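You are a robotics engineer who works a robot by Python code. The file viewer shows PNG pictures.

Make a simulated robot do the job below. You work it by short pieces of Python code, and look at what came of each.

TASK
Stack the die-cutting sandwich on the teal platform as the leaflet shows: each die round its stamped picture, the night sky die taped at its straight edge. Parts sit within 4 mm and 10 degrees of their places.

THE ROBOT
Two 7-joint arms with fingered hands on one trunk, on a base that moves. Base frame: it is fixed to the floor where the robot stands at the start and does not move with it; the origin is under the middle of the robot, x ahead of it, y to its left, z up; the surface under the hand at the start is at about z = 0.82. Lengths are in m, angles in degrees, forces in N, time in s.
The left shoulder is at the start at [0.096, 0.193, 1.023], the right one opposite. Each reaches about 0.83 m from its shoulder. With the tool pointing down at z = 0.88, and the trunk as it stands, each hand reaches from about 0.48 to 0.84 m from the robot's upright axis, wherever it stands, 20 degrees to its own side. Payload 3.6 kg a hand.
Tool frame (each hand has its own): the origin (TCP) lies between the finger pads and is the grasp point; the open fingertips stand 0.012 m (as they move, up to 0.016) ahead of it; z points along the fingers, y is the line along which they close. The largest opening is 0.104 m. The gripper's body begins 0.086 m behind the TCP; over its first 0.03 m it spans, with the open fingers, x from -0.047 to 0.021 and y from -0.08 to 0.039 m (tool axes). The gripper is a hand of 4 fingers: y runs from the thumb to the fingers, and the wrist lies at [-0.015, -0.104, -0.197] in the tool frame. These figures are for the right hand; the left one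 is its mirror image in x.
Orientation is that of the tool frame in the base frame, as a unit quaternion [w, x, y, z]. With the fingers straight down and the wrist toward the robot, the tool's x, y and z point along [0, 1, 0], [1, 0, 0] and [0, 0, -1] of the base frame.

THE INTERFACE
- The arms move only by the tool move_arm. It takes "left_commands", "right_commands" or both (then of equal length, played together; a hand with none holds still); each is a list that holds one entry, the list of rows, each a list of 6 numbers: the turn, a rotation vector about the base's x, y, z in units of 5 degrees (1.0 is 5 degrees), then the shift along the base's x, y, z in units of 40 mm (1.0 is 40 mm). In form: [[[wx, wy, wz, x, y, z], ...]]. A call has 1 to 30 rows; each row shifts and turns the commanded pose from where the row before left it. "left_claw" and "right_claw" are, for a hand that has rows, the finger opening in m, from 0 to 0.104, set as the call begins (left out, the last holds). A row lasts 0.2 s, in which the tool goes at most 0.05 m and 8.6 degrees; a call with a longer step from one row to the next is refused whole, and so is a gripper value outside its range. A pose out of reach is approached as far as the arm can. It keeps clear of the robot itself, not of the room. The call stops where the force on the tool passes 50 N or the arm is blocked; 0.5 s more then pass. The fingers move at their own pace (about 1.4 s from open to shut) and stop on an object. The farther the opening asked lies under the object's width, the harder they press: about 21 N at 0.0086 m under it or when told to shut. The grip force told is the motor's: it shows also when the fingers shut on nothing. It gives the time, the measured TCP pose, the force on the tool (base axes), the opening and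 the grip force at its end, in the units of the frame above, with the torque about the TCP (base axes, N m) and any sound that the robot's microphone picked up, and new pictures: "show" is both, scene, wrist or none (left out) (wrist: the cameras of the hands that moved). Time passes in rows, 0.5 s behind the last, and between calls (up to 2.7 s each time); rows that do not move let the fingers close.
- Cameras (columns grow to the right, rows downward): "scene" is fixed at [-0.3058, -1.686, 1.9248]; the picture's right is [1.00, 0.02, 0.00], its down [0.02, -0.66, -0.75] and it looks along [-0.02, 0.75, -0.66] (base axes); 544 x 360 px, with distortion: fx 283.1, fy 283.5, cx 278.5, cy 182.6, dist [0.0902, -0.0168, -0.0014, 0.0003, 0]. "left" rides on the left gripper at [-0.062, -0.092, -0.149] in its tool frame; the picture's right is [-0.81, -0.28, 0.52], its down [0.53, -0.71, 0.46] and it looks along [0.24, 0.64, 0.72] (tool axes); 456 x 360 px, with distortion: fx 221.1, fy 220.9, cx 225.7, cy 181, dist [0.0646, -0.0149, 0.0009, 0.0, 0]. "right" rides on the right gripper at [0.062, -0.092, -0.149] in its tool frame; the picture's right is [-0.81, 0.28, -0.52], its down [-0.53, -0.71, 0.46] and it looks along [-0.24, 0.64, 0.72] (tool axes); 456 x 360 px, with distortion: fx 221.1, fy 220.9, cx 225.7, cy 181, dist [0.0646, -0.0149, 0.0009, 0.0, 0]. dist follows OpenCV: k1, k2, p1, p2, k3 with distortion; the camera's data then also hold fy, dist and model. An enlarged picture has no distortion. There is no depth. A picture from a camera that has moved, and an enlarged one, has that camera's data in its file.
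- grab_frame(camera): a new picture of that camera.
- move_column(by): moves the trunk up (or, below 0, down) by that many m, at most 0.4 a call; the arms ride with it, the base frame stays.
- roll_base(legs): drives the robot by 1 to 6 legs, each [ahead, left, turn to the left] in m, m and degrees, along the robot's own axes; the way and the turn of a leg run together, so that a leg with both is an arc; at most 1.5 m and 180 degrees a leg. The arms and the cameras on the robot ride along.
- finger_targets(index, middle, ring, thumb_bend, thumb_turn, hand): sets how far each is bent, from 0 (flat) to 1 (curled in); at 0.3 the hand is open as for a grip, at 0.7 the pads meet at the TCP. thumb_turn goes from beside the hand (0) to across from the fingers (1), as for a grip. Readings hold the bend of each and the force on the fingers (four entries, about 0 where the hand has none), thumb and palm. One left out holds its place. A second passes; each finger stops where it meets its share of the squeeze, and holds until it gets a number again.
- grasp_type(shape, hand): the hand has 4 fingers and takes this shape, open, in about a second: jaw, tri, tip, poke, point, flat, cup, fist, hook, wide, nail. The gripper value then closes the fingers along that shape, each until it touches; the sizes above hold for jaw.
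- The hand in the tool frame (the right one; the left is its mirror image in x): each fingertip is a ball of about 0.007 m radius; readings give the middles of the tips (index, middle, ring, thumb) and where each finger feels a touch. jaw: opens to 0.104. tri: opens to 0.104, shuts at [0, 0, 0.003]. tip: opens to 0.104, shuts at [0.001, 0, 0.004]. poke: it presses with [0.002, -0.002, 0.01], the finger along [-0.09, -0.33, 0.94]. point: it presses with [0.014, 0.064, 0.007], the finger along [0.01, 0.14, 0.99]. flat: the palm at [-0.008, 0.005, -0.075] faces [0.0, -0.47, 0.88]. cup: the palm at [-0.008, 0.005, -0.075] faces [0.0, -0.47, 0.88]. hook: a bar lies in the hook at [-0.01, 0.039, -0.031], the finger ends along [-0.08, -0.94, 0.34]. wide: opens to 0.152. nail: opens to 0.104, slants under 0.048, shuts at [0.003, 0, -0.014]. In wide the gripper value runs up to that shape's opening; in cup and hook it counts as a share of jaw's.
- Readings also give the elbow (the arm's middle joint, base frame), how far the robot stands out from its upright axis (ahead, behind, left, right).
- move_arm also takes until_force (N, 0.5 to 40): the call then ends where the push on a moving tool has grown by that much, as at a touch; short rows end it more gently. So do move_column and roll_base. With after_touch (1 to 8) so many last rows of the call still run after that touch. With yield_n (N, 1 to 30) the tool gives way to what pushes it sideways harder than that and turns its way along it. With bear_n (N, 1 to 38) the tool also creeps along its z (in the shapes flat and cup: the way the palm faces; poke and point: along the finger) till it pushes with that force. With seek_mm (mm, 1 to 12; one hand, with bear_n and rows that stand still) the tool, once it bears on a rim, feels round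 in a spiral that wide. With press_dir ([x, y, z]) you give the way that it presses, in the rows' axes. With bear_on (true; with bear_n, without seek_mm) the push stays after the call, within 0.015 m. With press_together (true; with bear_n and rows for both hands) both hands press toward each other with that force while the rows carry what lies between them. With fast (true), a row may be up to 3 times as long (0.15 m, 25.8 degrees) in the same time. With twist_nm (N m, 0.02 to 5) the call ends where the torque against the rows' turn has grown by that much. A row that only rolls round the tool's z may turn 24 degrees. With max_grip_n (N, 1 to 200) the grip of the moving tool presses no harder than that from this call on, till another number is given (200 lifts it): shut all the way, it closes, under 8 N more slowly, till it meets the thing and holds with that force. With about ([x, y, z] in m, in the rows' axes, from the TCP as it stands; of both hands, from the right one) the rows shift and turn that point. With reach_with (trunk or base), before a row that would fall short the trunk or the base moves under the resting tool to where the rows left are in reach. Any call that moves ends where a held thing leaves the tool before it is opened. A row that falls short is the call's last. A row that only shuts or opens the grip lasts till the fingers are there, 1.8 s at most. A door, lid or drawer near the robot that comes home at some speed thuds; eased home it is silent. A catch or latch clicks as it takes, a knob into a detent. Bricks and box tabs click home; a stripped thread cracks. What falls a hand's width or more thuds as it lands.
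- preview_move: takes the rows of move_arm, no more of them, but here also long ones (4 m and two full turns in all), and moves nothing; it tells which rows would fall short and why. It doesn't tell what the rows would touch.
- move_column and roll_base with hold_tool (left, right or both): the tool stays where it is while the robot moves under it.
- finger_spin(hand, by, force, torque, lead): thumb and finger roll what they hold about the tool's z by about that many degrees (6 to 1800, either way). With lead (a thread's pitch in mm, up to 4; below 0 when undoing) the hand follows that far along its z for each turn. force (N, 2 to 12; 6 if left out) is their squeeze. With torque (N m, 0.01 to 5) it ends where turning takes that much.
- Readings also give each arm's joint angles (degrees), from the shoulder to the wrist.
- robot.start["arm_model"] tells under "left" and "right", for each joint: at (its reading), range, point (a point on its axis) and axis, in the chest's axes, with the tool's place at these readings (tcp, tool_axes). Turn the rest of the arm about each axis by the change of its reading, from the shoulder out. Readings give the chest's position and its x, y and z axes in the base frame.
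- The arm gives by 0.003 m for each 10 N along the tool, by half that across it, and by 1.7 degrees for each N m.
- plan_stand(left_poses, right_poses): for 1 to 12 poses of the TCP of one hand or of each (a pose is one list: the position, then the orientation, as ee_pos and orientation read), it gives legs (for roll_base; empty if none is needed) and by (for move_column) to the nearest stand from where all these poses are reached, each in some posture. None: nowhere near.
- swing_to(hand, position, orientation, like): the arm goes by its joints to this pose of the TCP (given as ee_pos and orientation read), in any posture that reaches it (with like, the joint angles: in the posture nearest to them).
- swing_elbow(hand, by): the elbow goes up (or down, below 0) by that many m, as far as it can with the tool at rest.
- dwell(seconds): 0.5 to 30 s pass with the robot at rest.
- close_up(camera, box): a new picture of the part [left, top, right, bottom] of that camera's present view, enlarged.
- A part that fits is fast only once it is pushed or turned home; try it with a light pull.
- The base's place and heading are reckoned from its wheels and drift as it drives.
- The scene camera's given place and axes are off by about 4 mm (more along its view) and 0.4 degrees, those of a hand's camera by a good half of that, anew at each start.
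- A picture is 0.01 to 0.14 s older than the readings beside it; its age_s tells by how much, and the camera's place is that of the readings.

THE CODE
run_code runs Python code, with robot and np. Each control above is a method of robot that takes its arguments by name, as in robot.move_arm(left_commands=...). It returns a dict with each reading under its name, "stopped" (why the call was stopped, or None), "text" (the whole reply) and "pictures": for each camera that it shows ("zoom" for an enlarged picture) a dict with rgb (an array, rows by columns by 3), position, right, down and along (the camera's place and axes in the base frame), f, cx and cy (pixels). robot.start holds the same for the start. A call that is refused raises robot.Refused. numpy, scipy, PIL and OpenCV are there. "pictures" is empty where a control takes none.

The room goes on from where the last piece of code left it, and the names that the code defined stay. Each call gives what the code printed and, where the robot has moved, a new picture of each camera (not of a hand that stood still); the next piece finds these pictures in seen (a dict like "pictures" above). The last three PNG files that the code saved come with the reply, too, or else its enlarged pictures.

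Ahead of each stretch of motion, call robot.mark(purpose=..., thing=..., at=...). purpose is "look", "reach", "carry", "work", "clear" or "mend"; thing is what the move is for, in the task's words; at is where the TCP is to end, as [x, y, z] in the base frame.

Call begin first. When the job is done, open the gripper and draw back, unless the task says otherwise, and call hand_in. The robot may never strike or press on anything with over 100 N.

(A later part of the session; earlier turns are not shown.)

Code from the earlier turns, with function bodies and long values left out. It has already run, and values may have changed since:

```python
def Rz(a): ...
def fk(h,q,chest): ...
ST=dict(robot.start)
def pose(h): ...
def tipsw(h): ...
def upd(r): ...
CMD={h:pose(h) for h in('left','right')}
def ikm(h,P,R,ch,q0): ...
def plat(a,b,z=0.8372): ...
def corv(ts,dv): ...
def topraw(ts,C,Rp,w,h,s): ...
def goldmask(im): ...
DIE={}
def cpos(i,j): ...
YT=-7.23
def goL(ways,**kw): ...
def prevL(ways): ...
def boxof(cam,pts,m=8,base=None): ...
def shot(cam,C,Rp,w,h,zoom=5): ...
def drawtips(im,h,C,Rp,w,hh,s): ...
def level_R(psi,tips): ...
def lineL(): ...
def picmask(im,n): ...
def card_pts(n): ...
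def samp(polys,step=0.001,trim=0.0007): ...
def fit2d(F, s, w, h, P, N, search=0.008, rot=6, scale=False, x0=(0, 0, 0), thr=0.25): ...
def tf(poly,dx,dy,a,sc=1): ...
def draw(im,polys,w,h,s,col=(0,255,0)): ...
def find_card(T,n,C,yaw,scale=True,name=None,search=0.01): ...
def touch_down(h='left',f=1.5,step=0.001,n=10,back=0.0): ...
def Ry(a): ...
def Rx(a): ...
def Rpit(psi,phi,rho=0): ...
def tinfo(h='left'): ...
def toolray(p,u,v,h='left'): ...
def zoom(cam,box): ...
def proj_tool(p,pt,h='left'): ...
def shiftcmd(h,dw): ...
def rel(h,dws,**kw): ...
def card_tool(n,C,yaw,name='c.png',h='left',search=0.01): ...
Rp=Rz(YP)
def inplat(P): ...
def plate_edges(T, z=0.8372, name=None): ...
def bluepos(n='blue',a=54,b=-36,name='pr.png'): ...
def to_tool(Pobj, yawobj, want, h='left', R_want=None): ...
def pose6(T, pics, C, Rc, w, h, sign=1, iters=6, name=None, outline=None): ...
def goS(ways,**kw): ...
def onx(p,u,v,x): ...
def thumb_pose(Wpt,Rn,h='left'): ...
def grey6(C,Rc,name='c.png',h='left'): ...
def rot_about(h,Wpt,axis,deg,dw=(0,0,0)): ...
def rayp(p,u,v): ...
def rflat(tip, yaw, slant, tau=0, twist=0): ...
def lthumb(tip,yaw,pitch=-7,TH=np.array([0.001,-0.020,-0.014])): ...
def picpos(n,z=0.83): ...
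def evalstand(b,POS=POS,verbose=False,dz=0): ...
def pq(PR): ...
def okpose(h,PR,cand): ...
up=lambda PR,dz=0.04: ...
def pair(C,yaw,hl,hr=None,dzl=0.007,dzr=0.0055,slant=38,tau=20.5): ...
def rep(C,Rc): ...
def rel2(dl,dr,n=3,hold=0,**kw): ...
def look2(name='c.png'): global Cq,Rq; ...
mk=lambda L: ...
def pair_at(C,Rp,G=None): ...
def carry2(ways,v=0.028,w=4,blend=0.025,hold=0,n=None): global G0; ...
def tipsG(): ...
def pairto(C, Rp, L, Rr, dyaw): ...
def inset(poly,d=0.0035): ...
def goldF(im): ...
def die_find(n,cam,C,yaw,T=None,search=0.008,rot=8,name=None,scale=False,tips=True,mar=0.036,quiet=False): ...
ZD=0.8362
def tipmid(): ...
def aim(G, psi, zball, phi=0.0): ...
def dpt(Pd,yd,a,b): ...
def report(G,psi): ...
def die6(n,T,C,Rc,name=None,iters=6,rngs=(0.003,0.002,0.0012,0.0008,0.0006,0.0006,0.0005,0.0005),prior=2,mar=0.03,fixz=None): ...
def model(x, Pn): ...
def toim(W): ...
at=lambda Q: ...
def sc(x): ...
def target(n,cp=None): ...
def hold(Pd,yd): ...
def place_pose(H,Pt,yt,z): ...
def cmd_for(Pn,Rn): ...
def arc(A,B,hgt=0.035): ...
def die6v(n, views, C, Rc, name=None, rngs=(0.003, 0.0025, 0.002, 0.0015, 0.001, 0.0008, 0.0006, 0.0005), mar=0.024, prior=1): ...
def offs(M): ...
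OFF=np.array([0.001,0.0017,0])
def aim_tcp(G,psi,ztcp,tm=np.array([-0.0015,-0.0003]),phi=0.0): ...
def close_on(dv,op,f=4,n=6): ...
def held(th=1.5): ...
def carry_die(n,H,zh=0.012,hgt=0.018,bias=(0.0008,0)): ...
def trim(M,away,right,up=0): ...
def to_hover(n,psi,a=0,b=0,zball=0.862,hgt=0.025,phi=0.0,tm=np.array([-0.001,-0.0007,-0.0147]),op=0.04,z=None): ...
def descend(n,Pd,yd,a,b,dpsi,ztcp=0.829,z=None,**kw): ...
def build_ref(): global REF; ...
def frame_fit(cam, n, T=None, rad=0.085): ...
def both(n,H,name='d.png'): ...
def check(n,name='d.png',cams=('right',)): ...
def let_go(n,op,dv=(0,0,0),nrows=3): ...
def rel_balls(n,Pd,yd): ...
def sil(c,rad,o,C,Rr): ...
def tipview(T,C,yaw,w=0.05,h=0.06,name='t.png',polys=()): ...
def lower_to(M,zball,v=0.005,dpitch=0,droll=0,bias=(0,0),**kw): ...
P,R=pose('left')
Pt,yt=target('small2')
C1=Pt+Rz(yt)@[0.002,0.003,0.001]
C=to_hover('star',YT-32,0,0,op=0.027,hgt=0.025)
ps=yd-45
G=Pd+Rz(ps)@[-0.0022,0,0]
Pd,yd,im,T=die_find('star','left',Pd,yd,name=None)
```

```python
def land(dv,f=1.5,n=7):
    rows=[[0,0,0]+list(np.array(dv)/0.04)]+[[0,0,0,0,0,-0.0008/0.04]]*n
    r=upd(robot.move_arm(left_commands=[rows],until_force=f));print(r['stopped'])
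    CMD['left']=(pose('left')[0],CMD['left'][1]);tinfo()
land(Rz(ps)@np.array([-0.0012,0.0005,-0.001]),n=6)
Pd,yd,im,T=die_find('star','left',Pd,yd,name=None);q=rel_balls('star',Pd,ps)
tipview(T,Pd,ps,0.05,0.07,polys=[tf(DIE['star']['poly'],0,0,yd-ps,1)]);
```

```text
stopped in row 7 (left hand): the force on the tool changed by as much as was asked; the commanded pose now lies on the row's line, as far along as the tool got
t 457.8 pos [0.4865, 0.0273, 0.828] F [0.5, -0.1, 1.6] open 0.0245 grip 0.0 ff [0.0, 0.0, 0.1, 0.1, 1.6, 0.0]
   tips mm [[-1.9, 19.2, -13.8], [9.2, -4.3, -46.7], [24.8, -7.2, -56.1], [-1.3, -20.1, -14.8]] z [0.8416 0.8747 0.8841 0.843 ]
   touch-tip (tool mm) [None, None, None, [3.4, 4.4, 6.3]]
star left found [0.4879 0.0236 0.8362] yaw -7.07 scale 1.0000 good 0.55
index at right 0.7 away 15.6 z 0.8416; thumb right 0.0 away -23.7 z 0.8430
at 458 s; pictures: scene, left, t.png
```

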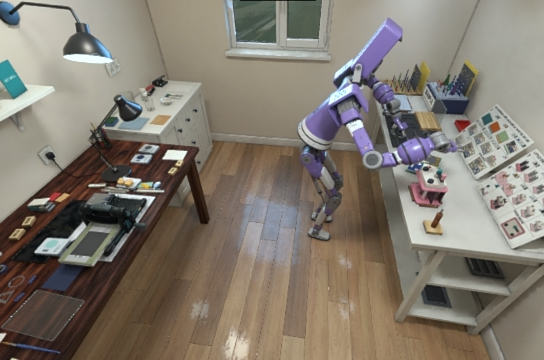

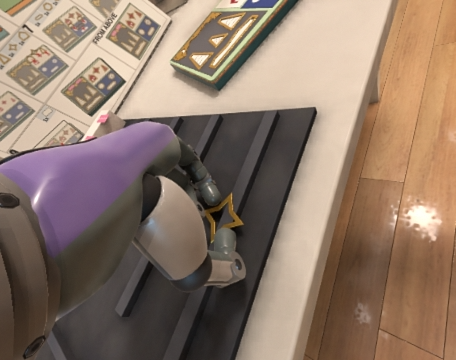

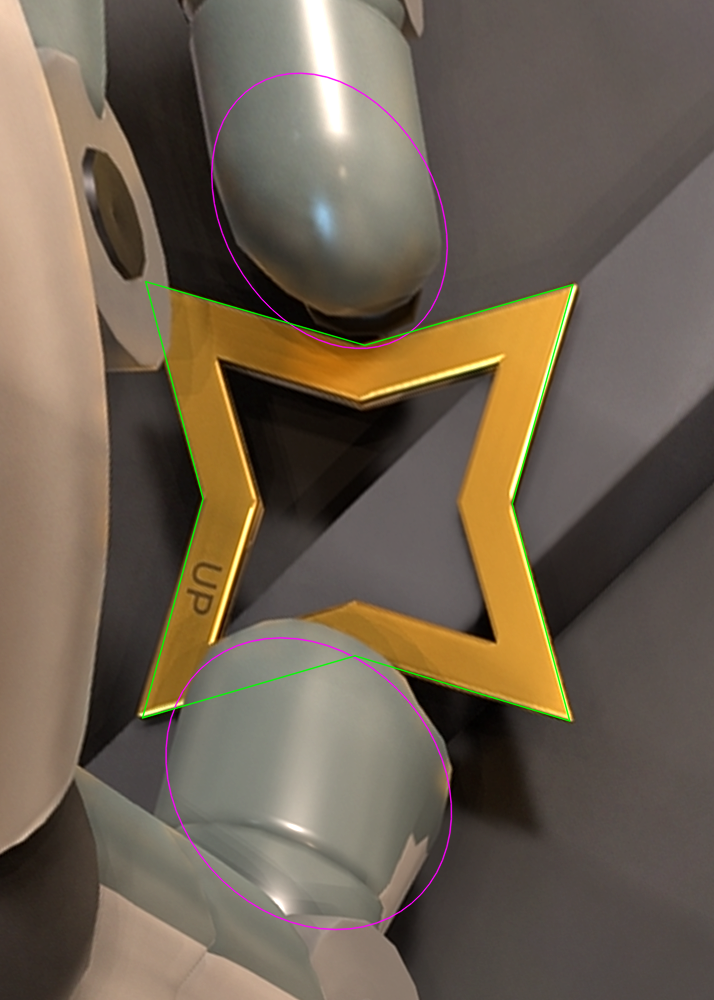

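```python
r=upd(robot.move_arm(left_commands=[[[0]*6]*7],left_claw=0.0,max_grip_n=2.5,bear_n=1.5));print(r['stopped'])
CMD['left']=(pose('left')[0],CMD['left'][1]);tinfo()
Pd,yd,im,T=die_find('star','left',Pd,yd,name=None);q=rel_balls('star',Pd,ps)
tipview(T,Pd,ps,0.05,0.07,polys=[tf(DIE['star']['poly'],0,0,yd-ps,1)]);H=hold(Pd,yd);print(np.round(H[0]*1000,1))
```

```text
None
t 459.8 pos [0.4868, 0.0293, 0.8292] F [0.7, 0.8, 1.8] open 0.0169 grip 2.3 ff [2.5, 0.1, 0.0, 0.1, 4.7, 0.0]
   tips mm [[-2.7, 14.9, -13.8], [9.1, -3.4, -52.0], [25.5, -6.5, -60.0], [-2.0, -16.7, -15.0]] z [0.8429 0.8812 0.8892 0.8444]
   touch-tip (tool mm) [[1.7, -3.6, 5.7], None, None, [-0.6, 4.4, 5.3]]
star left found [0.4842 0.0282 0.8362] yaw -1.98 scale 1.0000 good 0.40
index at right -0.1 away 15.7 z 0.8429; thumb right -0.7 away -15.9 z 0.8444
[-2.7 -0.8 -7. ]
at 460 s; pictures: scene, left, t.png
```

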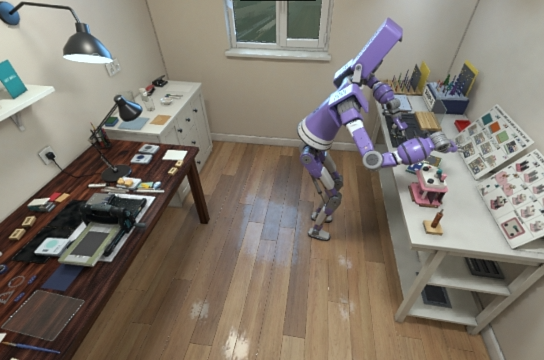

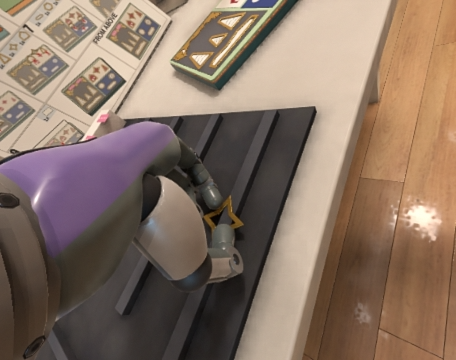

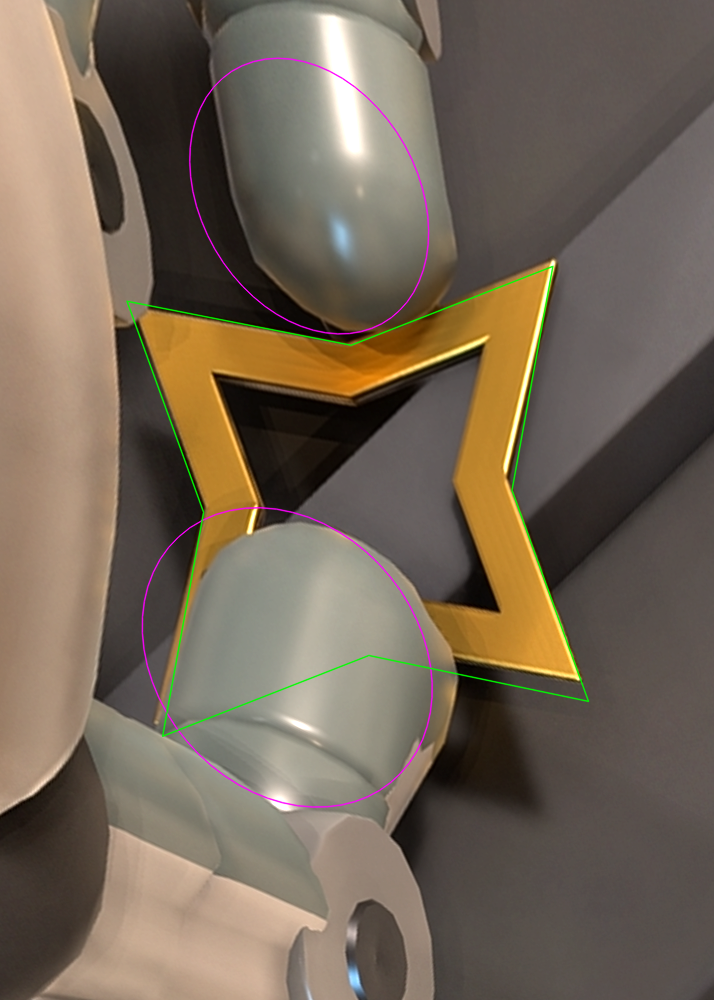

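```python
H=(H[0]+[-0.001,-0.001,0],pose('left')[1].T@Rz(-3))
carry_die('star',H,zh=0.014,hgt=0.015)
M=both('star',H)
```

```text
left rows 15 err mm [ 0.7 -2.8 -1.7] deg [-0.09  0.23 -0.08]
t 464.0 pos [0.5741, -0.3562, 0.843] F [0.0, -0.6, -0.2] open 0.0162 grip 2.5 ff [3.4, 0.0, 0.0, 0.0, 4.3, 0.1]
   tips mm [[-2.7, 15.3, -13.1], [9.1, -3.4, -52.0], [25.5, -6.5, -60.0], [-2.0, -16.7, -15.0]] z [0.856  0.895  0.9029 0.8582]
   touch-tip (tool mm) [[0.1, -4.1, 5.0], None, None, [-0.9, 4.6, 6.4]]
left frame [ 1.4 -1.5  0. ] -0.13 0.65
right frame [0.4 1.2 0. ] -0.02 0.57
pose [ 0.5728 -0.3572  0.8503] ypr [-31.    4.9   1.2] good [0.73, 0.66]
die - picture: away 4.0 right 0.8 up 12.6 mm; yaw 0.5 pitch 4.9 roll 1.2; underside over card 10.1..13.8; in tool [-1.5  0.6 -7.3]
at 464 s; pictures: scene, left, d.png
```

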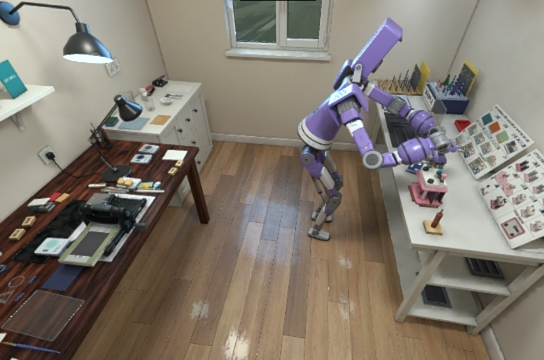

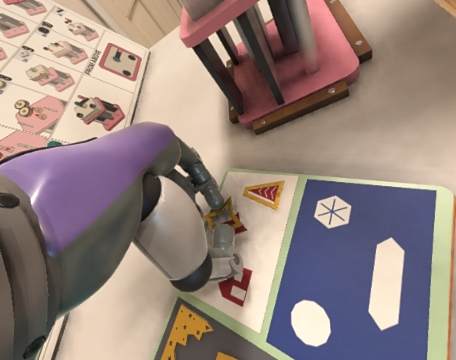

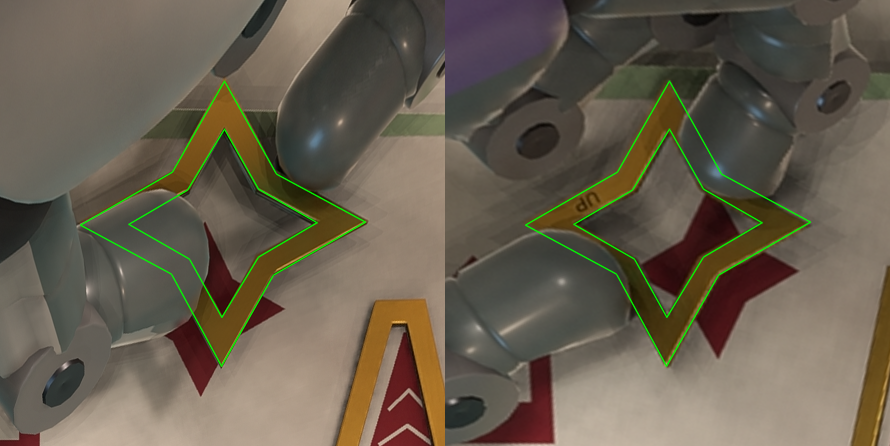

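```python
lower_to(M,0.8377+0.0100,dpitch=-2,bias=(0.2,-0.2));e=offs(M)
M=both('star',M['H'])
```

```text
left rows 4 err mm [-1.3 -2.1 -1.9] deg [-0.14 -0.11 -0.06]
die - picture now: away -1.9 right 0.3 up 3.7; balls over card 9.8 11.2 [0.8, 0.1, -0.2] [3.4, 0.1, 0.0, 0.1, 4.4, 0.1]
left frame [ 2.  -2.8  0. ] 0.01 0.6
right frame [0.3 1.2 0. ] -0.06 0.51
pose [ 0.5692 -0.3554  0.8421] ypr [-31.4   3.    1.6] good [0.75, 0.62]
die - picture: away -0.6 right -0.1 up 4.4 mm; yaw 0.0 pitch 3.0 roll 1.6; underside over card 2.7..4.9; in tool [-0.6  2.5 -7.9]
at 465 s; pictures: scene, left, d.png
```

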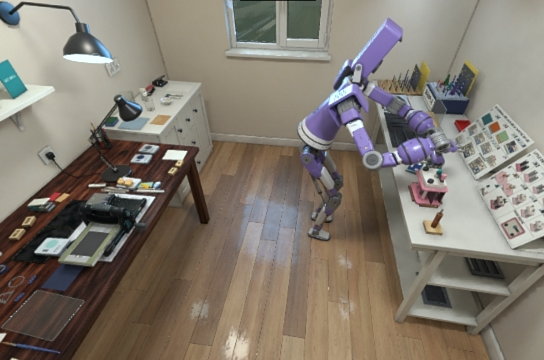

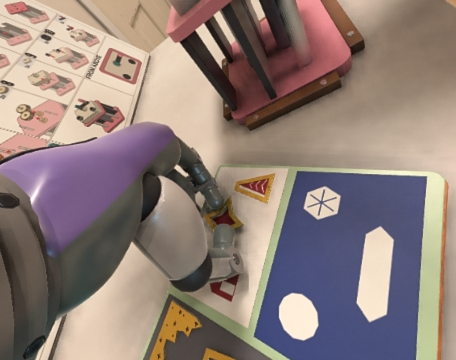

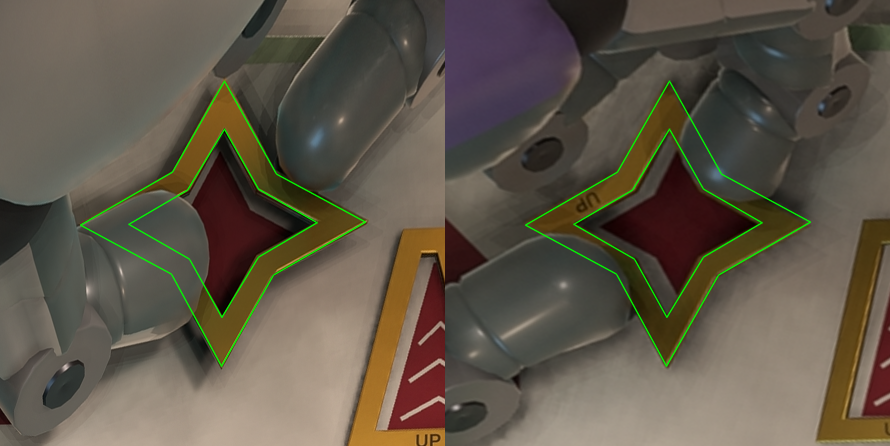

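```python
let_go('star',0.024,(0.5,0.4,0),nrows=5)
check('star',cams=('left','right'))
```

```text
t 466.9 pos [0.5695, -0.3532, 0.8345] F [-0.9, 0.2, -0.8] open 0.0235 grip 0.0 ff [0.1, 0.1, 0.1, 0.0, 0.1, 0.1]
   tips mm [[-1.7, 18.9, -12.9], [9.1, -3.8, -47.8], [24.3, -6.6, -55.4], [-2.0, -19.5, -15.1]] z [0.8477 0.8824 0.8904 0.8492]
   touch-tip (tool mm) [None, None, None, None]
star left lies: away -1.1 right -0.2 yaw -2.3 (frame fit 0.61)
star right lies: away -1.2 right -0.2 yaw -3.0 (frame fit 0.53)
at 467 s; pictures: scene, left, d.png
```

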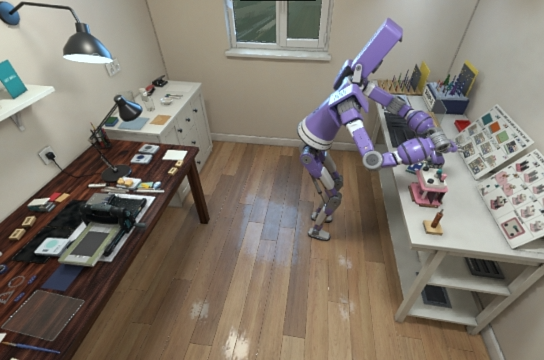

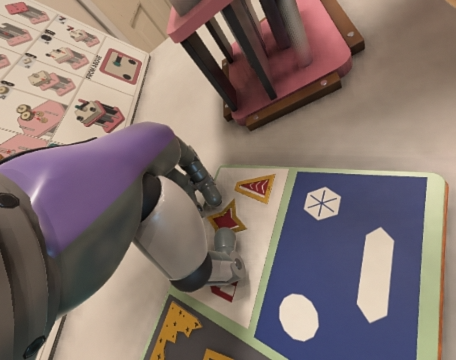

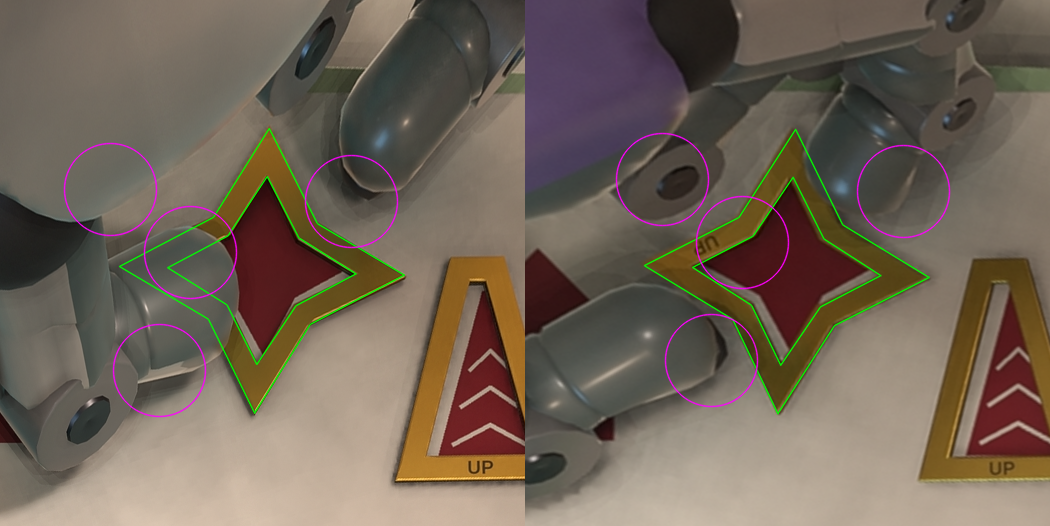

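```python
Ch=np.r_[DIE['house']['C'][:2],ZD]+OFF;Pt,yt=target('house');A=CMD['left']
prevL([(A[0]+[0,0,0.04],A[1]),(np.r_[Ch[:2],0.86],Rpit(YT-90,0)),(np.r_[Ch[:2],0.827],Rpit(YT-90,0)),(np.r_[Ch[:2],0.86],Rpit(YT-90,0)),(np.r_[Pt[:2],0.86],Rpit(yt-90,0)),(np.r_[Pt[:2],0.832],Rpit(yt-90,0))]);
print(ST['left_joint angles'],ST["left joints allow a turn about the tool's z of"])
print([j['range'] for j in robot.start['arm_model']['left']['joints']] if 'joints' in robot.start['arm_model']['left'] else robot.start['arm_model']['left'].keys())
```

```text
left hand would fall short: row 5, 6 (row 5: the arm is stretched; short by 0.028 m and 2.0 degrees; the last pose is in reach with the trunk moved by -0.05 m; with reach_with the robot looks for a place from which the rows are in reach)
[89.8, -0.1, -80.2, 48.5, 81.0, -45.6, -27.8] [10.0, -100.0]
dict_keys(['at', 'range', 'point', 'axis', 'slides', 'tcp', 'tool_axes'])
at 467 s; pictures: scene
```

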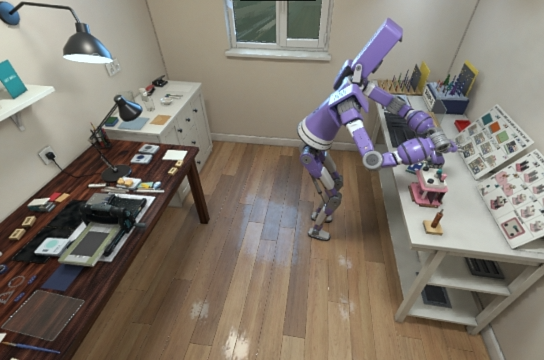

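```python
chest=(np.array(ST['chest position']),np.array(ST['chest axes']).T)
qL=np.array(ST['left_joint angles']);qR=np.array(ST['right_joint angles'])
print(np.round(fk('left',qL,chest)[0],3),pose('left')[0])
def P3(p,z): return np.r_[p[0],p[1],z]
J=[('house pick',P3(DIE['house']['C'],0.828),-97),('house place',P3(target('house')[0],0.834),-121.4),
('circle pick',P3(DIE['circle']['C'],0.828),-7),('circle place',P3(target('circle')[0],0.834),-32.6),
('banner pick',P3(DIE['banner']['C'],0.828),-7),('banner place',P3(target('banner')[0],0.834),-32.6),
('hex pick',P3(DIE['hex']['C'],0.822),22.8),('hex place',P3(target('hex')[0],0.834),-92.6),
('tape1 pick',np.array([0.737,-0.055,0.85]),-97),('tape2 pick',np.array([0.732,-0.10,0.85]),-97),('tape1 place',P3(plat(-70,61),0.834),-32),('tape2 place',P3(plat(-30,61),0.834),-32)]
for dz in (0,-0.04,-0.07,-0.10):
    ch=(chest[0]+[0,0,dz],chest[1]);out=[]
    for nm,P_,ps in J:
        q,e,m,pts=ikm('left',P_,Rpit(ps,0),ch,qL);out.append('%s %s'%(nm,('%.0f/j%d'%(m.min(),m.argmin()+1)) if e<0.002 else 'X%.0f'%(e*1000)))
    print(dz,'; '.join(out))
    q,e,m,pts=ikm('right',*pose('right'),ch,qR);print('   observer',np.round(e*1000),np.round(m.min()))
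```

```text
[ 0.571 -0.352  0.835] [ 0.5695 -0.3532  0.8345]
0 house pick 38/j6; house place X28; circle pick 62/j6; circle place 36/j2; banner pick 53/j6; banner place 34/j2; hex pick 39/j2; hex place 28/j2; tape1 pick X56; tape2 pick X57; tape1 place 32/j2; tape2 place 28/j2
   observer 0.0 48.0
-0.04 house pick 36/j6; house place X17; circle pick 58/j6; circle place 37/j2; banner pick 49/j6; banner place 36/j2; hex pick 36/j6; hex place 30/j2; tape1 pick X46; tape2 pick X47; tape1 place 34/j2; tape2 place 30/j2
   observer 0.0 46.0
-0.07 house pick 34/j6; house place X10; circle pick 54/j6; circle place 38/j2; banner pick 46/j6; banner place 34/j6; hex pick 33/j6; hex place 31/j2; tape1 pick X41; tape2 pick X42; tape1 place 36/j2; tape2 place 31/j2
   observer 0.0 43.0
-0.1 house pick 33/j6; house place X3; circle pick 51/j6; circle place 37/j6; banner pick 43/j6; banner place 32/j6; hex pick 30/j6; hex place 31/j2; tape1 pick X37; tape2 pick X38; tape1 place 36/j2; tape2 place 32/j2
   observer 0.0 41.0
at 467 s; pictures: none, as the robot has not moved
```

```python
C=to_hover('house',YT-2,0,3.0,op=0.044,hgt=0.025)
Pd,yd,im,T=die_find('house','left',C,YT,name='d.png');tinfo()
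check('star',name=None)
```

```text
left rows 13 err mm [ 0.4 -0.3 -2.1] deg [-0.17 -0.15 -0.18]
house left found [0.6162 0.0147 0.8362] yaw -7.45 scale 1.0000 good 0.58
t 470.4 pos [0.6215, 0.0157, 0.8452] F [-0.1, -0.3, 0.0] open 0.0422 grip 0.1 ff [0.0, 0.0, 0.1, 0.0, 0.1, 0.0]
   tips mm [[-0.9, 29.2, -13.9], [9.1, -3.8, -47.8], [24.3, -6.6, -55.4], [-1.3, -30.5, -15.2]] z [0.8592 0.893  0.9005 0.8603]
   touch-tip (tool mm) [None, None, None, None]
star right lies: away -1.2 right -0.2 yaw -3.0 (frame fit 0.73)
at 470 s; pictures: scene, left, d.png
```

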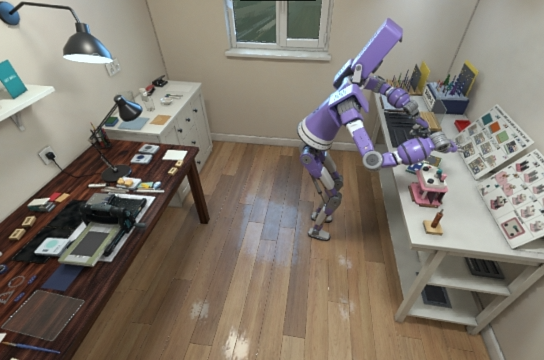

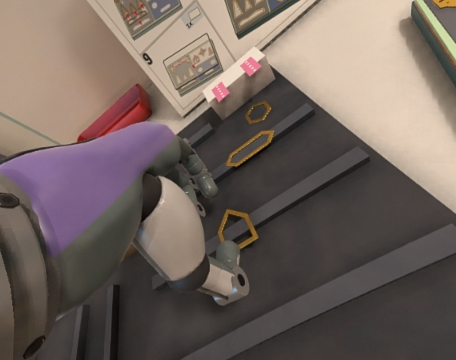

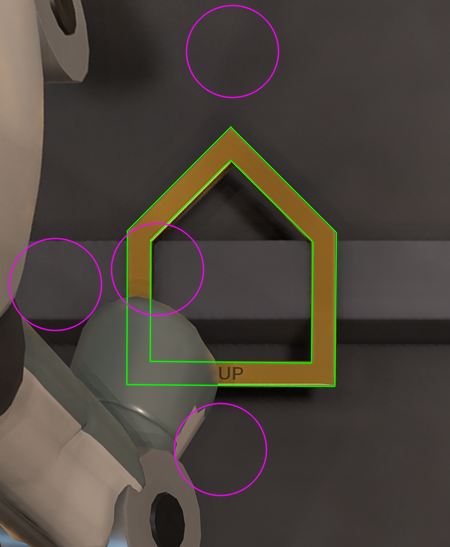

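```python
Pd,yd,e=descend('house',Pd,yd,-0.9,3.0,-2,ztcp=0.8282)
T=shot('left',Pd,Rz(yd),0.05,0.09,zoom=6);tipview(T,Pd+Rz(yd)@[0.004,0,0],yd,0.045,0.08,polys=[DIE['house']['poly']-[0,0.004]]);
```

```text
left rows 5 err mm [ 0.5 -0.5 -1.4] deg [-0.35 -0.3  -0.22]
house left found [0.6169 0.0152 0.8362] yaw -7.38 scale 1.0000 good 0.69
balls mid - target: along -0.6 left -0.8 mm; ball z 0.8429 0.8440; axis yaw -9.1 (want -9.4); sep 59.7
t 471.7 pos [0.6201, 0.0159, 0.8289] F [0.5, 0.4, -0.3] open 0.0422 grip 0.1 ff [0.1, 0.0, 0.0, 0.0, 0.1, 0.1]
   tips mm [[-0.9, 29.2, -13.9], [9.1, -3.8, -47.8], [24.3, -6.6, -55.4], [-1.3, -30.5, -15.2]] z [0.8429 0.8767 0.8842 0.844 ]
   touch-tip (tool mm) [None, None, None, None]
at 472 s; pictures: scene, left, d.png, t.png
```

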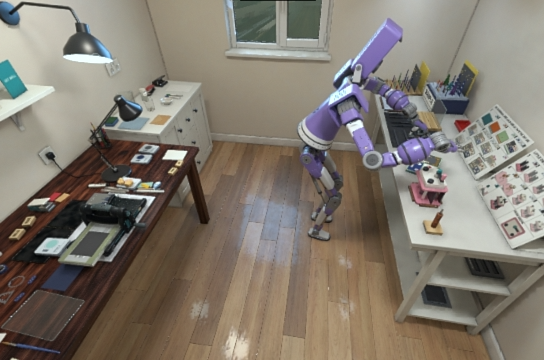

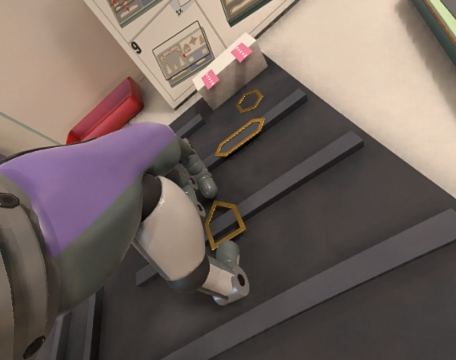

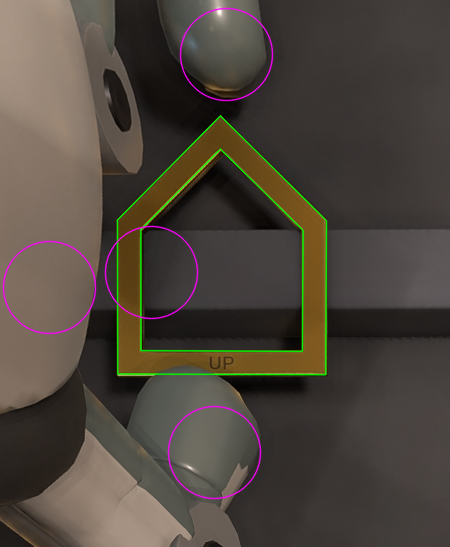

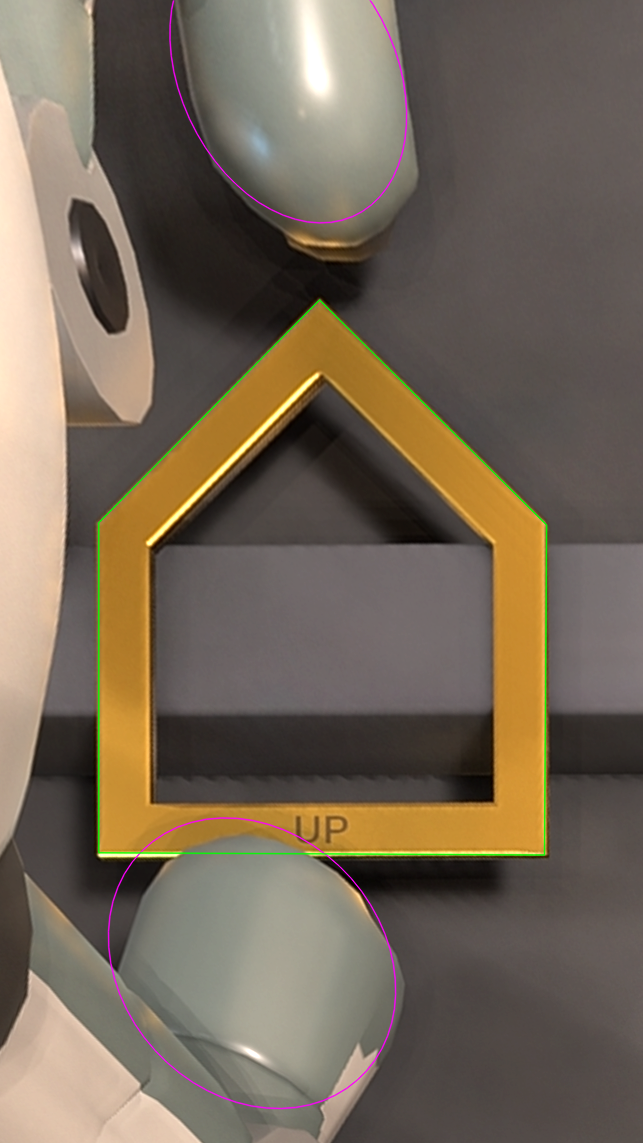

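```python
close_on(Rz(yd)@np.array([0.001,0.0008,-0.0008]),0.015,2.5,8)
Pd,yd,im,T=die_find('house','left',Pd,yd,name=None);H=hold(Pd,yd);print(np.round(H[0]*1000,1),held())
tipview(T,Pd+Rz(yd)@[0.004,0,0],yd,0.045,0.07,polys=[DIE['house']['poly']-[0,0.004]]);
```

```text
t 473.6 pos [0.6203, 0.0168, 0.8275] F [0.9, -0.3, 3.6] open 0.0308 grip 2.7 ff [3.5, 0.1, 0.1, 0.0, 1.9, 0.0]
   tips mm [[-1.9, 21.9, -14.0], [8.6, -3.4, -51.6], [24.9, -6.0, -60.3], [-0.7, -24.2, -15.2]] z [0.8414 0.8792 0.888  0.8428]
   touch-tip (tool mm) [[1.2, -4.5, 6.5], None, None, [-1.3, 4.0, 6.5]]
house left found [0.6149 0.0168 0.8362] yaw -8.78 scale 1.0000 good 0.56
[-0.8 -5.4 -8.7] True
at 474 s; pictures: scene, left, t.png
```

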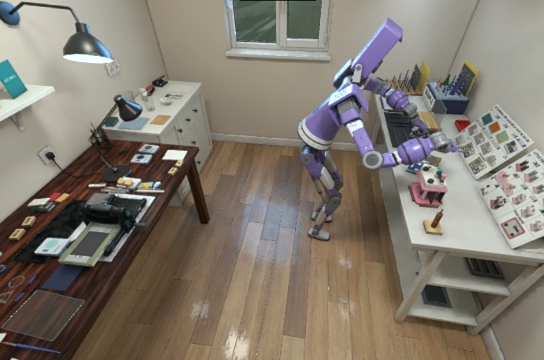

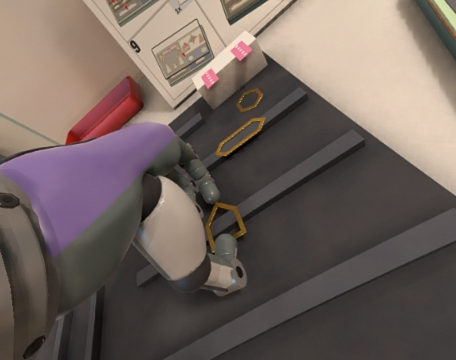

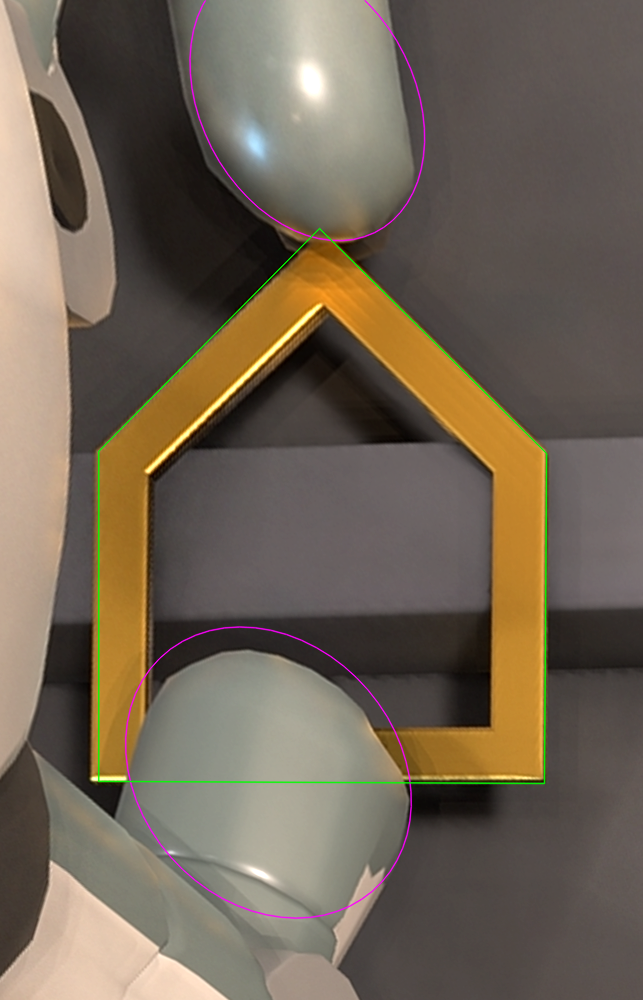

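```python
H=(H[0]+[0,0.001,0.0015],H[1])
carry_die('house',H,zh=0.013,hgt=0.015)
M=both('house',H)
```

```text
left rows 13 err mm [ 1.1 -0.8 -2.6] deg [ 0.02 -0.02  0.15]
t 477.6 pos [0.5817, -0.3145, 0.8409] F [-0.7, 0.8, 0.2] open 0.0258 grip 2.1 ff [4.6, 0.0, 0.0, 0.0, 8.2, 0.0]
   tips mm [[-2.4, 18.8, -13.9], [8.6, -3.4, -51.6], [24.9, -6.0, -60.3], [-2.7, -22.2, -15.0]] z [0.8547 0.8926 0.9014 0.856 ]
   touch-tip (tool mm) [[3.0, -4.7, 6.7], None, None, [0.5, 1.0, 7.4]]
left frame [1.3 0.6 0. ] 0.02 0.46
right frame [0.5 1.4 0. ] -0.17 0.55
pose [ 0.5759 -0.313   0.8504] ypr [-30.6   2.3  -4. ] good [0.77, 0.67]
die - picture: away -1.3 right 1.6 up 12.7 mm; yaw 0.8 pitch 2.3 roll -4.0; underside over card 10.7..13.8; in tool [-1.8 -5.7 -9.5]
at 478 s; pictures: scene, left, d.png
```

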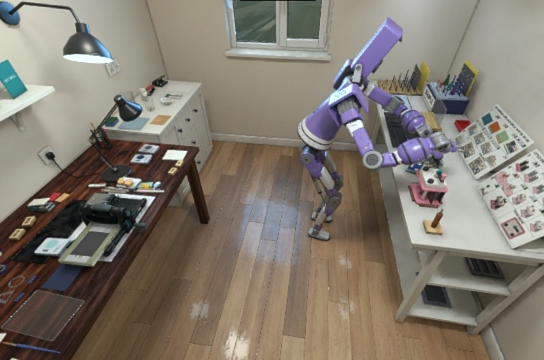

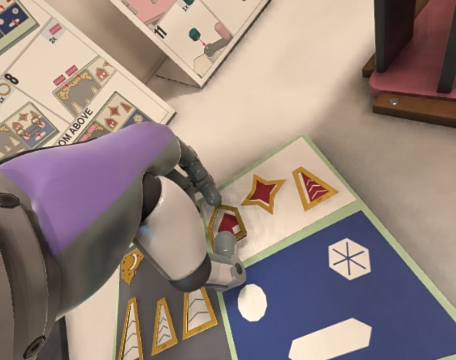

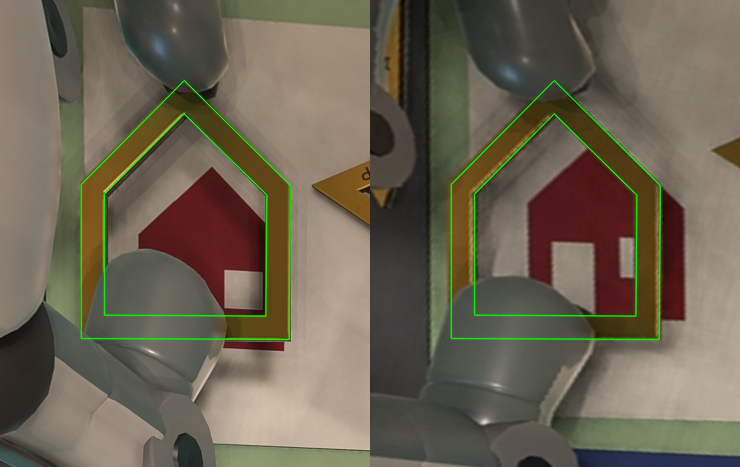

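```python
lower_to(M,0.8377+0.0100,droll=2,bias=(2.0,-0.3),max_grip_n=1);e=offs(M);tinfo()
M=both('house',M['H'])
```

```text
left rows 4 err mm [-0.6 -0.7 -2.6] deg [-0.06 -0.04 -0.03]
die - picture now: away 0.5 right 0.5 up 5.7; balls over card 9.6 11.3 [0.3, 0.1, -0.2] [3.3, 0.0, 0.1, 0.0, 10.2, 0.0]
t 478.7 pos [0.584, -0.3144, 0.834] F [0.3, 0.1, -0.2] open 0.0252 grip 0.5 ff [3.3, 0.0, 0.1, 0.0, 10.2, 0.0]
   tips mm [[-1.9, 18.8, -13.5], [8.9, -3.6, -48.9], [25.3, -6.1, -58.0], [-2.7, -22.2, -15.0]] z [0.8473 0.8832 0.893  0.849 ]
   touch-tip (tool mm) [[1.5, -3.8, 6.6], None, None, [0.4, 0.9, 7.5]]
left frame [ 0.4 -0.9  0. ] 0.05 0.49
right frame [0.4 1.4 0. ] -0.11 0.5
pose [ 0.5778 -0.3143  0.8406] ypr [-31.6   3.2  -2.4] good [0.76, 0.71]
die - picture: away 1.9 right 0.1 up 2.9 mm; yaw -0.2 pitch 3.2 roll -2.4; underside over card 1.1..3.9; in tool [-3.  -5.3 -6.7]
at 479 s; pictures: scene, left, d.png
```

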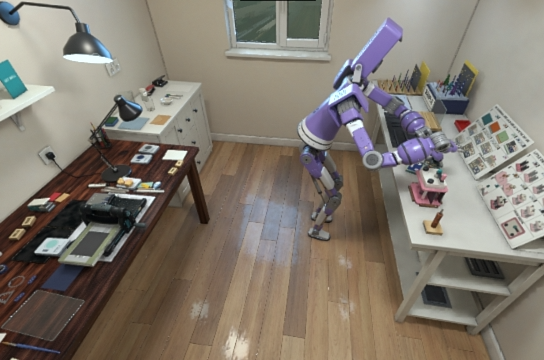

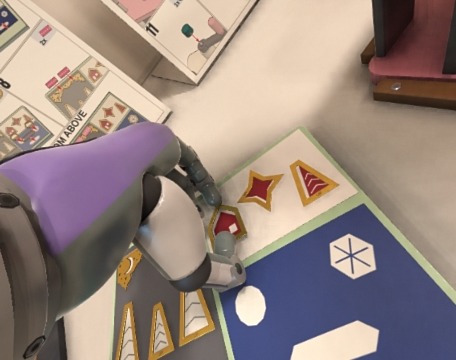

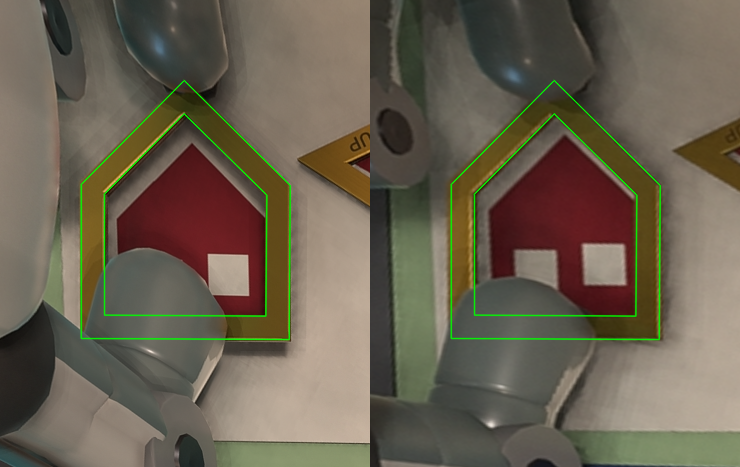

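```python
let_go('house',0.036,(0,0,0),nrows=7)
M=both('house',(M['H'][0]+[0,-0.003,0],M['H'][1]))
```

```text
t 480.7 pos [0.5841, -0.3142, 0.8341] F [-0.3, 0.2, 0.1] open 0.0358 grip 0.1 ff [0.1, 0.0, 0.1, 0.0, 5.7, 0.0]
   tips mm [[-2.0, 24.8, -14.4], [8.9, -3.9, -47.1], [25.0, -6.9, -55.3], [-2.6, -26.4, -15.3]] z [0.8483 0.8815 0.8904 0.8494]
   touch-tip (tool mm) [None, None, None, [1.3, 0.6, 7.1]]
left frame [ 0.4 -0.9  0. ] 0.02 0.5
right frame [0.5 1.3 0. ] -0.1 0.49
pose [ 0.5746 -0.3118  0.8413] ypr [-30.9   0.5  -3.4] good [0.78, 0.73]
die - picture: away -2.2 right -0.3 up 3.6 mm; yaw 0.5 pitch 0.5 roll -3.4; underside over card 2.0..4.1; in tool [-2.9 -9.3 -7.3]
at 481 s; pictures: scene, left, d.png
```

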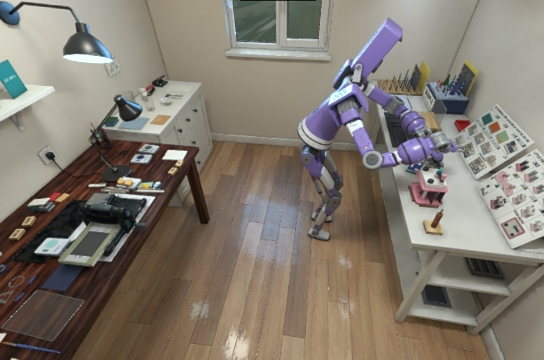

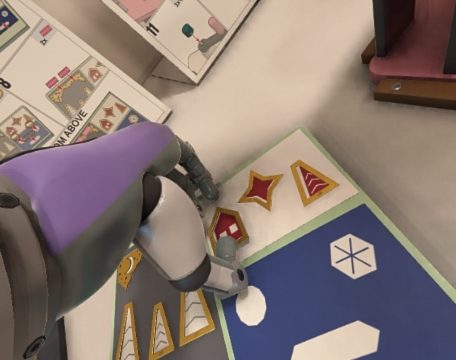

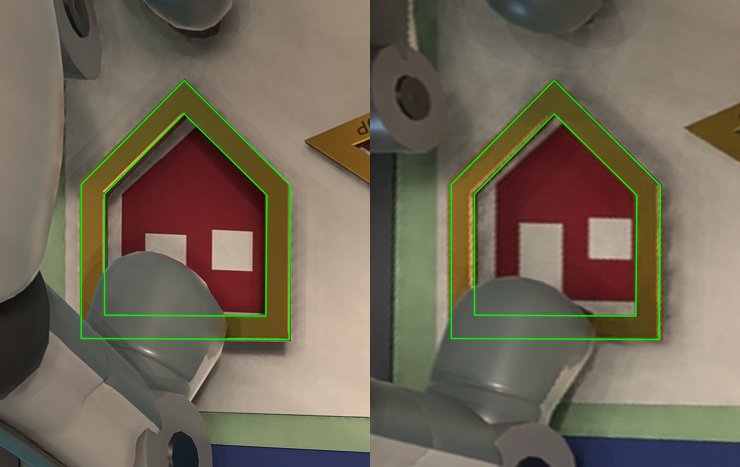

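```python
r=upd(robot.dwell(seconds=3));tinfo()
M=both('house',M['H'])
```

```text
t 483.7 pos [0.5841, -0.3143, 0.8341] F [0.5, -0.2, -0.4] open 0.0357 grip 0.1 ff [0.0, 0.0, 0.0, 0.1, 5.5, 0.1]
   tips mm [[-2.0, 24.8, -14.4], [8.9, -3.9, -47.1], [25.0, -6.9, -55.3], [-2.6, -26.4, -15.3]] z [0.8483 0.8815 0.8904 0.8494]
   touch-tip (tool mm) [None, None, None, [0.7, -0.7, 7.3]]
left frame [ 0.4 -0.9  0. ] 0.03 0.49
right frame [0.5 1.4 0. ] -0.12 0.51
pose [ 0.5746 -0.3118  0.8414] ypr [-30.9   0.4  -3.4] good [0.78, 0.73]
die - picture: away -2.1 right -0.2 up 3.7 mm; yaw 0.5 pitch 0.4 roll -3.4; underside over card 2.2..4.1; in tool [-2.8 -9.3 -7.4]
at 484 s; pictures: scene, d.png
```

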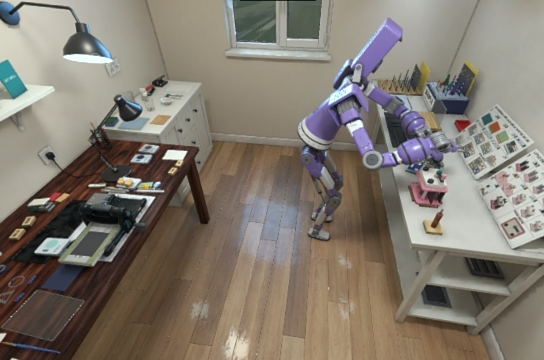

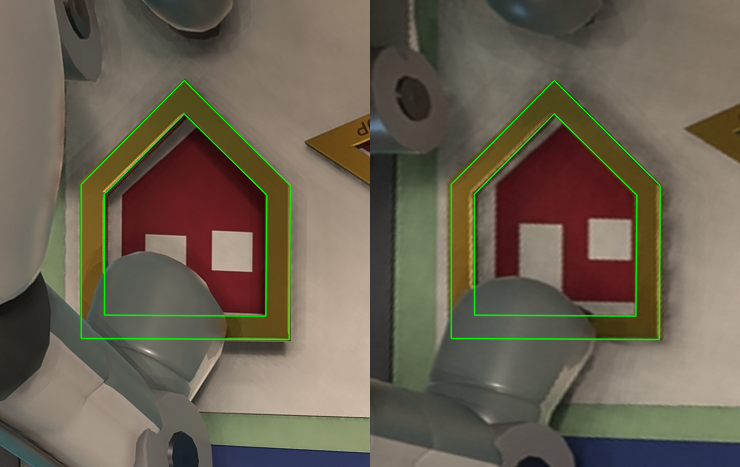

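```python
robot.mark(purpose="mend",thing="house die",at=np.round(pose('left')[0]+Rp@[0.008,0,0.002],3).tolist())
r=rel('left',[Rp@np.array([0.002,0,0.007]),Rp@np.array([0.003,0,0.007])])
r=rel('left',[Rp@np.array([0.003,0,0]),[0,0,0]],left_claw=0.052);tinfo()
P,R=pose('left');t=tipsw('left')[3];Rd=Rz(M['yt'])@Ry(14)@Rx(-3);C1=t+np.array([0,0,-0.008])+Rd[:,0]*0.0155
M=both('house',((C1-P)@R,R.T@Rd))
```

```text
t 485.2 pos [0.5911, -0.3195, 0.849] F [0.1, -1.0, 0.5] open 0.052 grip 0.1 ff [0.0, 0.1, 0.0, 0.0, 2.1, 0.0]
   tips mm [[0.5, 32.7, -10.8], [8.9, -3.9, -47.1], [25.0, -6.9, -55.3], [0.8, -37.6, -11.0]] z [0.8596 0.8964 0.9053 0.8602]
   touch-tip (tool mm) [None, None, None, [-0.5, -0.9, 5.7]]
left frame [-0.9 -0.3  0. ] -0.07 0.54
right frame [0.5 1.3 0. ] -0.12 0.59
pose [ 0.5694 -0.3054  0.8478] ypr [-32.   19.4  -2.1] good [0.71, 0.64]
die - picture: away -8.6 right -2.3 up 10.1 mm; yaw -0.5 pitch 19.4 roll -2.1; underside over card 1.9..15.3; in tool [ -0.1 -25.8   1.3]
at 485 s; pictures: scene, left, d.png
```

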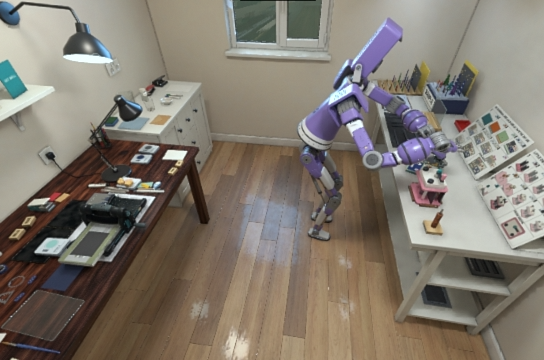

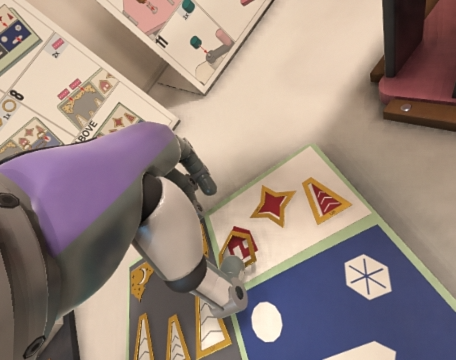

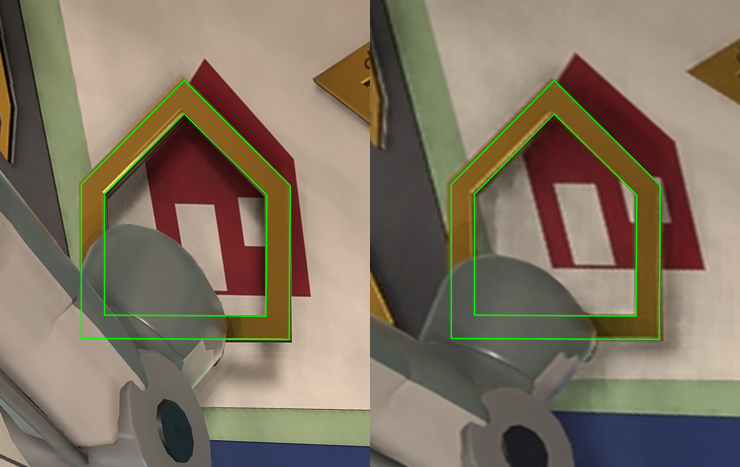

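```python
Ry_=Rz(M['yt'])
r=rel('left',[Ry_@np.array([0.003,-0.001,0.0]),Ry_@np.array([0.0025,-0.001,-0.001])]+[[0,0,-0.0025]]*2+[[0,0,0]]);tinfo()
P,R=pose('left');Rd=Ry_@Ry(12)@Rx(-2);C1=M['C']+Ry_@[0.0065,-0.002,-0.0035]
M=both('house',((C1-P)@R,R.T@Rd))
```

```text
t 487.0 pos [0.5936, -0.3228, 0.8427] F [-1.5, -1.1, 0.1] open 0.0512 grip 0.1 ff [0.1, 0.0, 0.1, 0.0, 2.0, 0.0]
   tips mm [[0.5, 32.7, -10.8], [8.9, -3.9, -47.1], [25.0, -6.9, -55.3], [-0.1, -32.9, -12.2]] z [0.8533 0.8901 0.899  0.8551]
   touch-tip (tool mm) [None, None, None, [-0.8, -1.3, 5.9]]
left frame [-0.2 -0.1  0. ] -0.15 0.51
right frame [0.5 1.3 0. ] -0.12 0.55
pose [ 0.5778 -0.3133  0.8459] ypr [-31.2  11.1  -3.3] good [0.75, 0.69]
die - picture: away 1.9 right 0.1 up 8.2 mm; yaw 0.3 pitch 11.1 roll -3.3; underside over card 3.1..11.5; in tool [ -0.5 -18.5  -3.1]
at 487 s; pictures: scene, left, d.png
```

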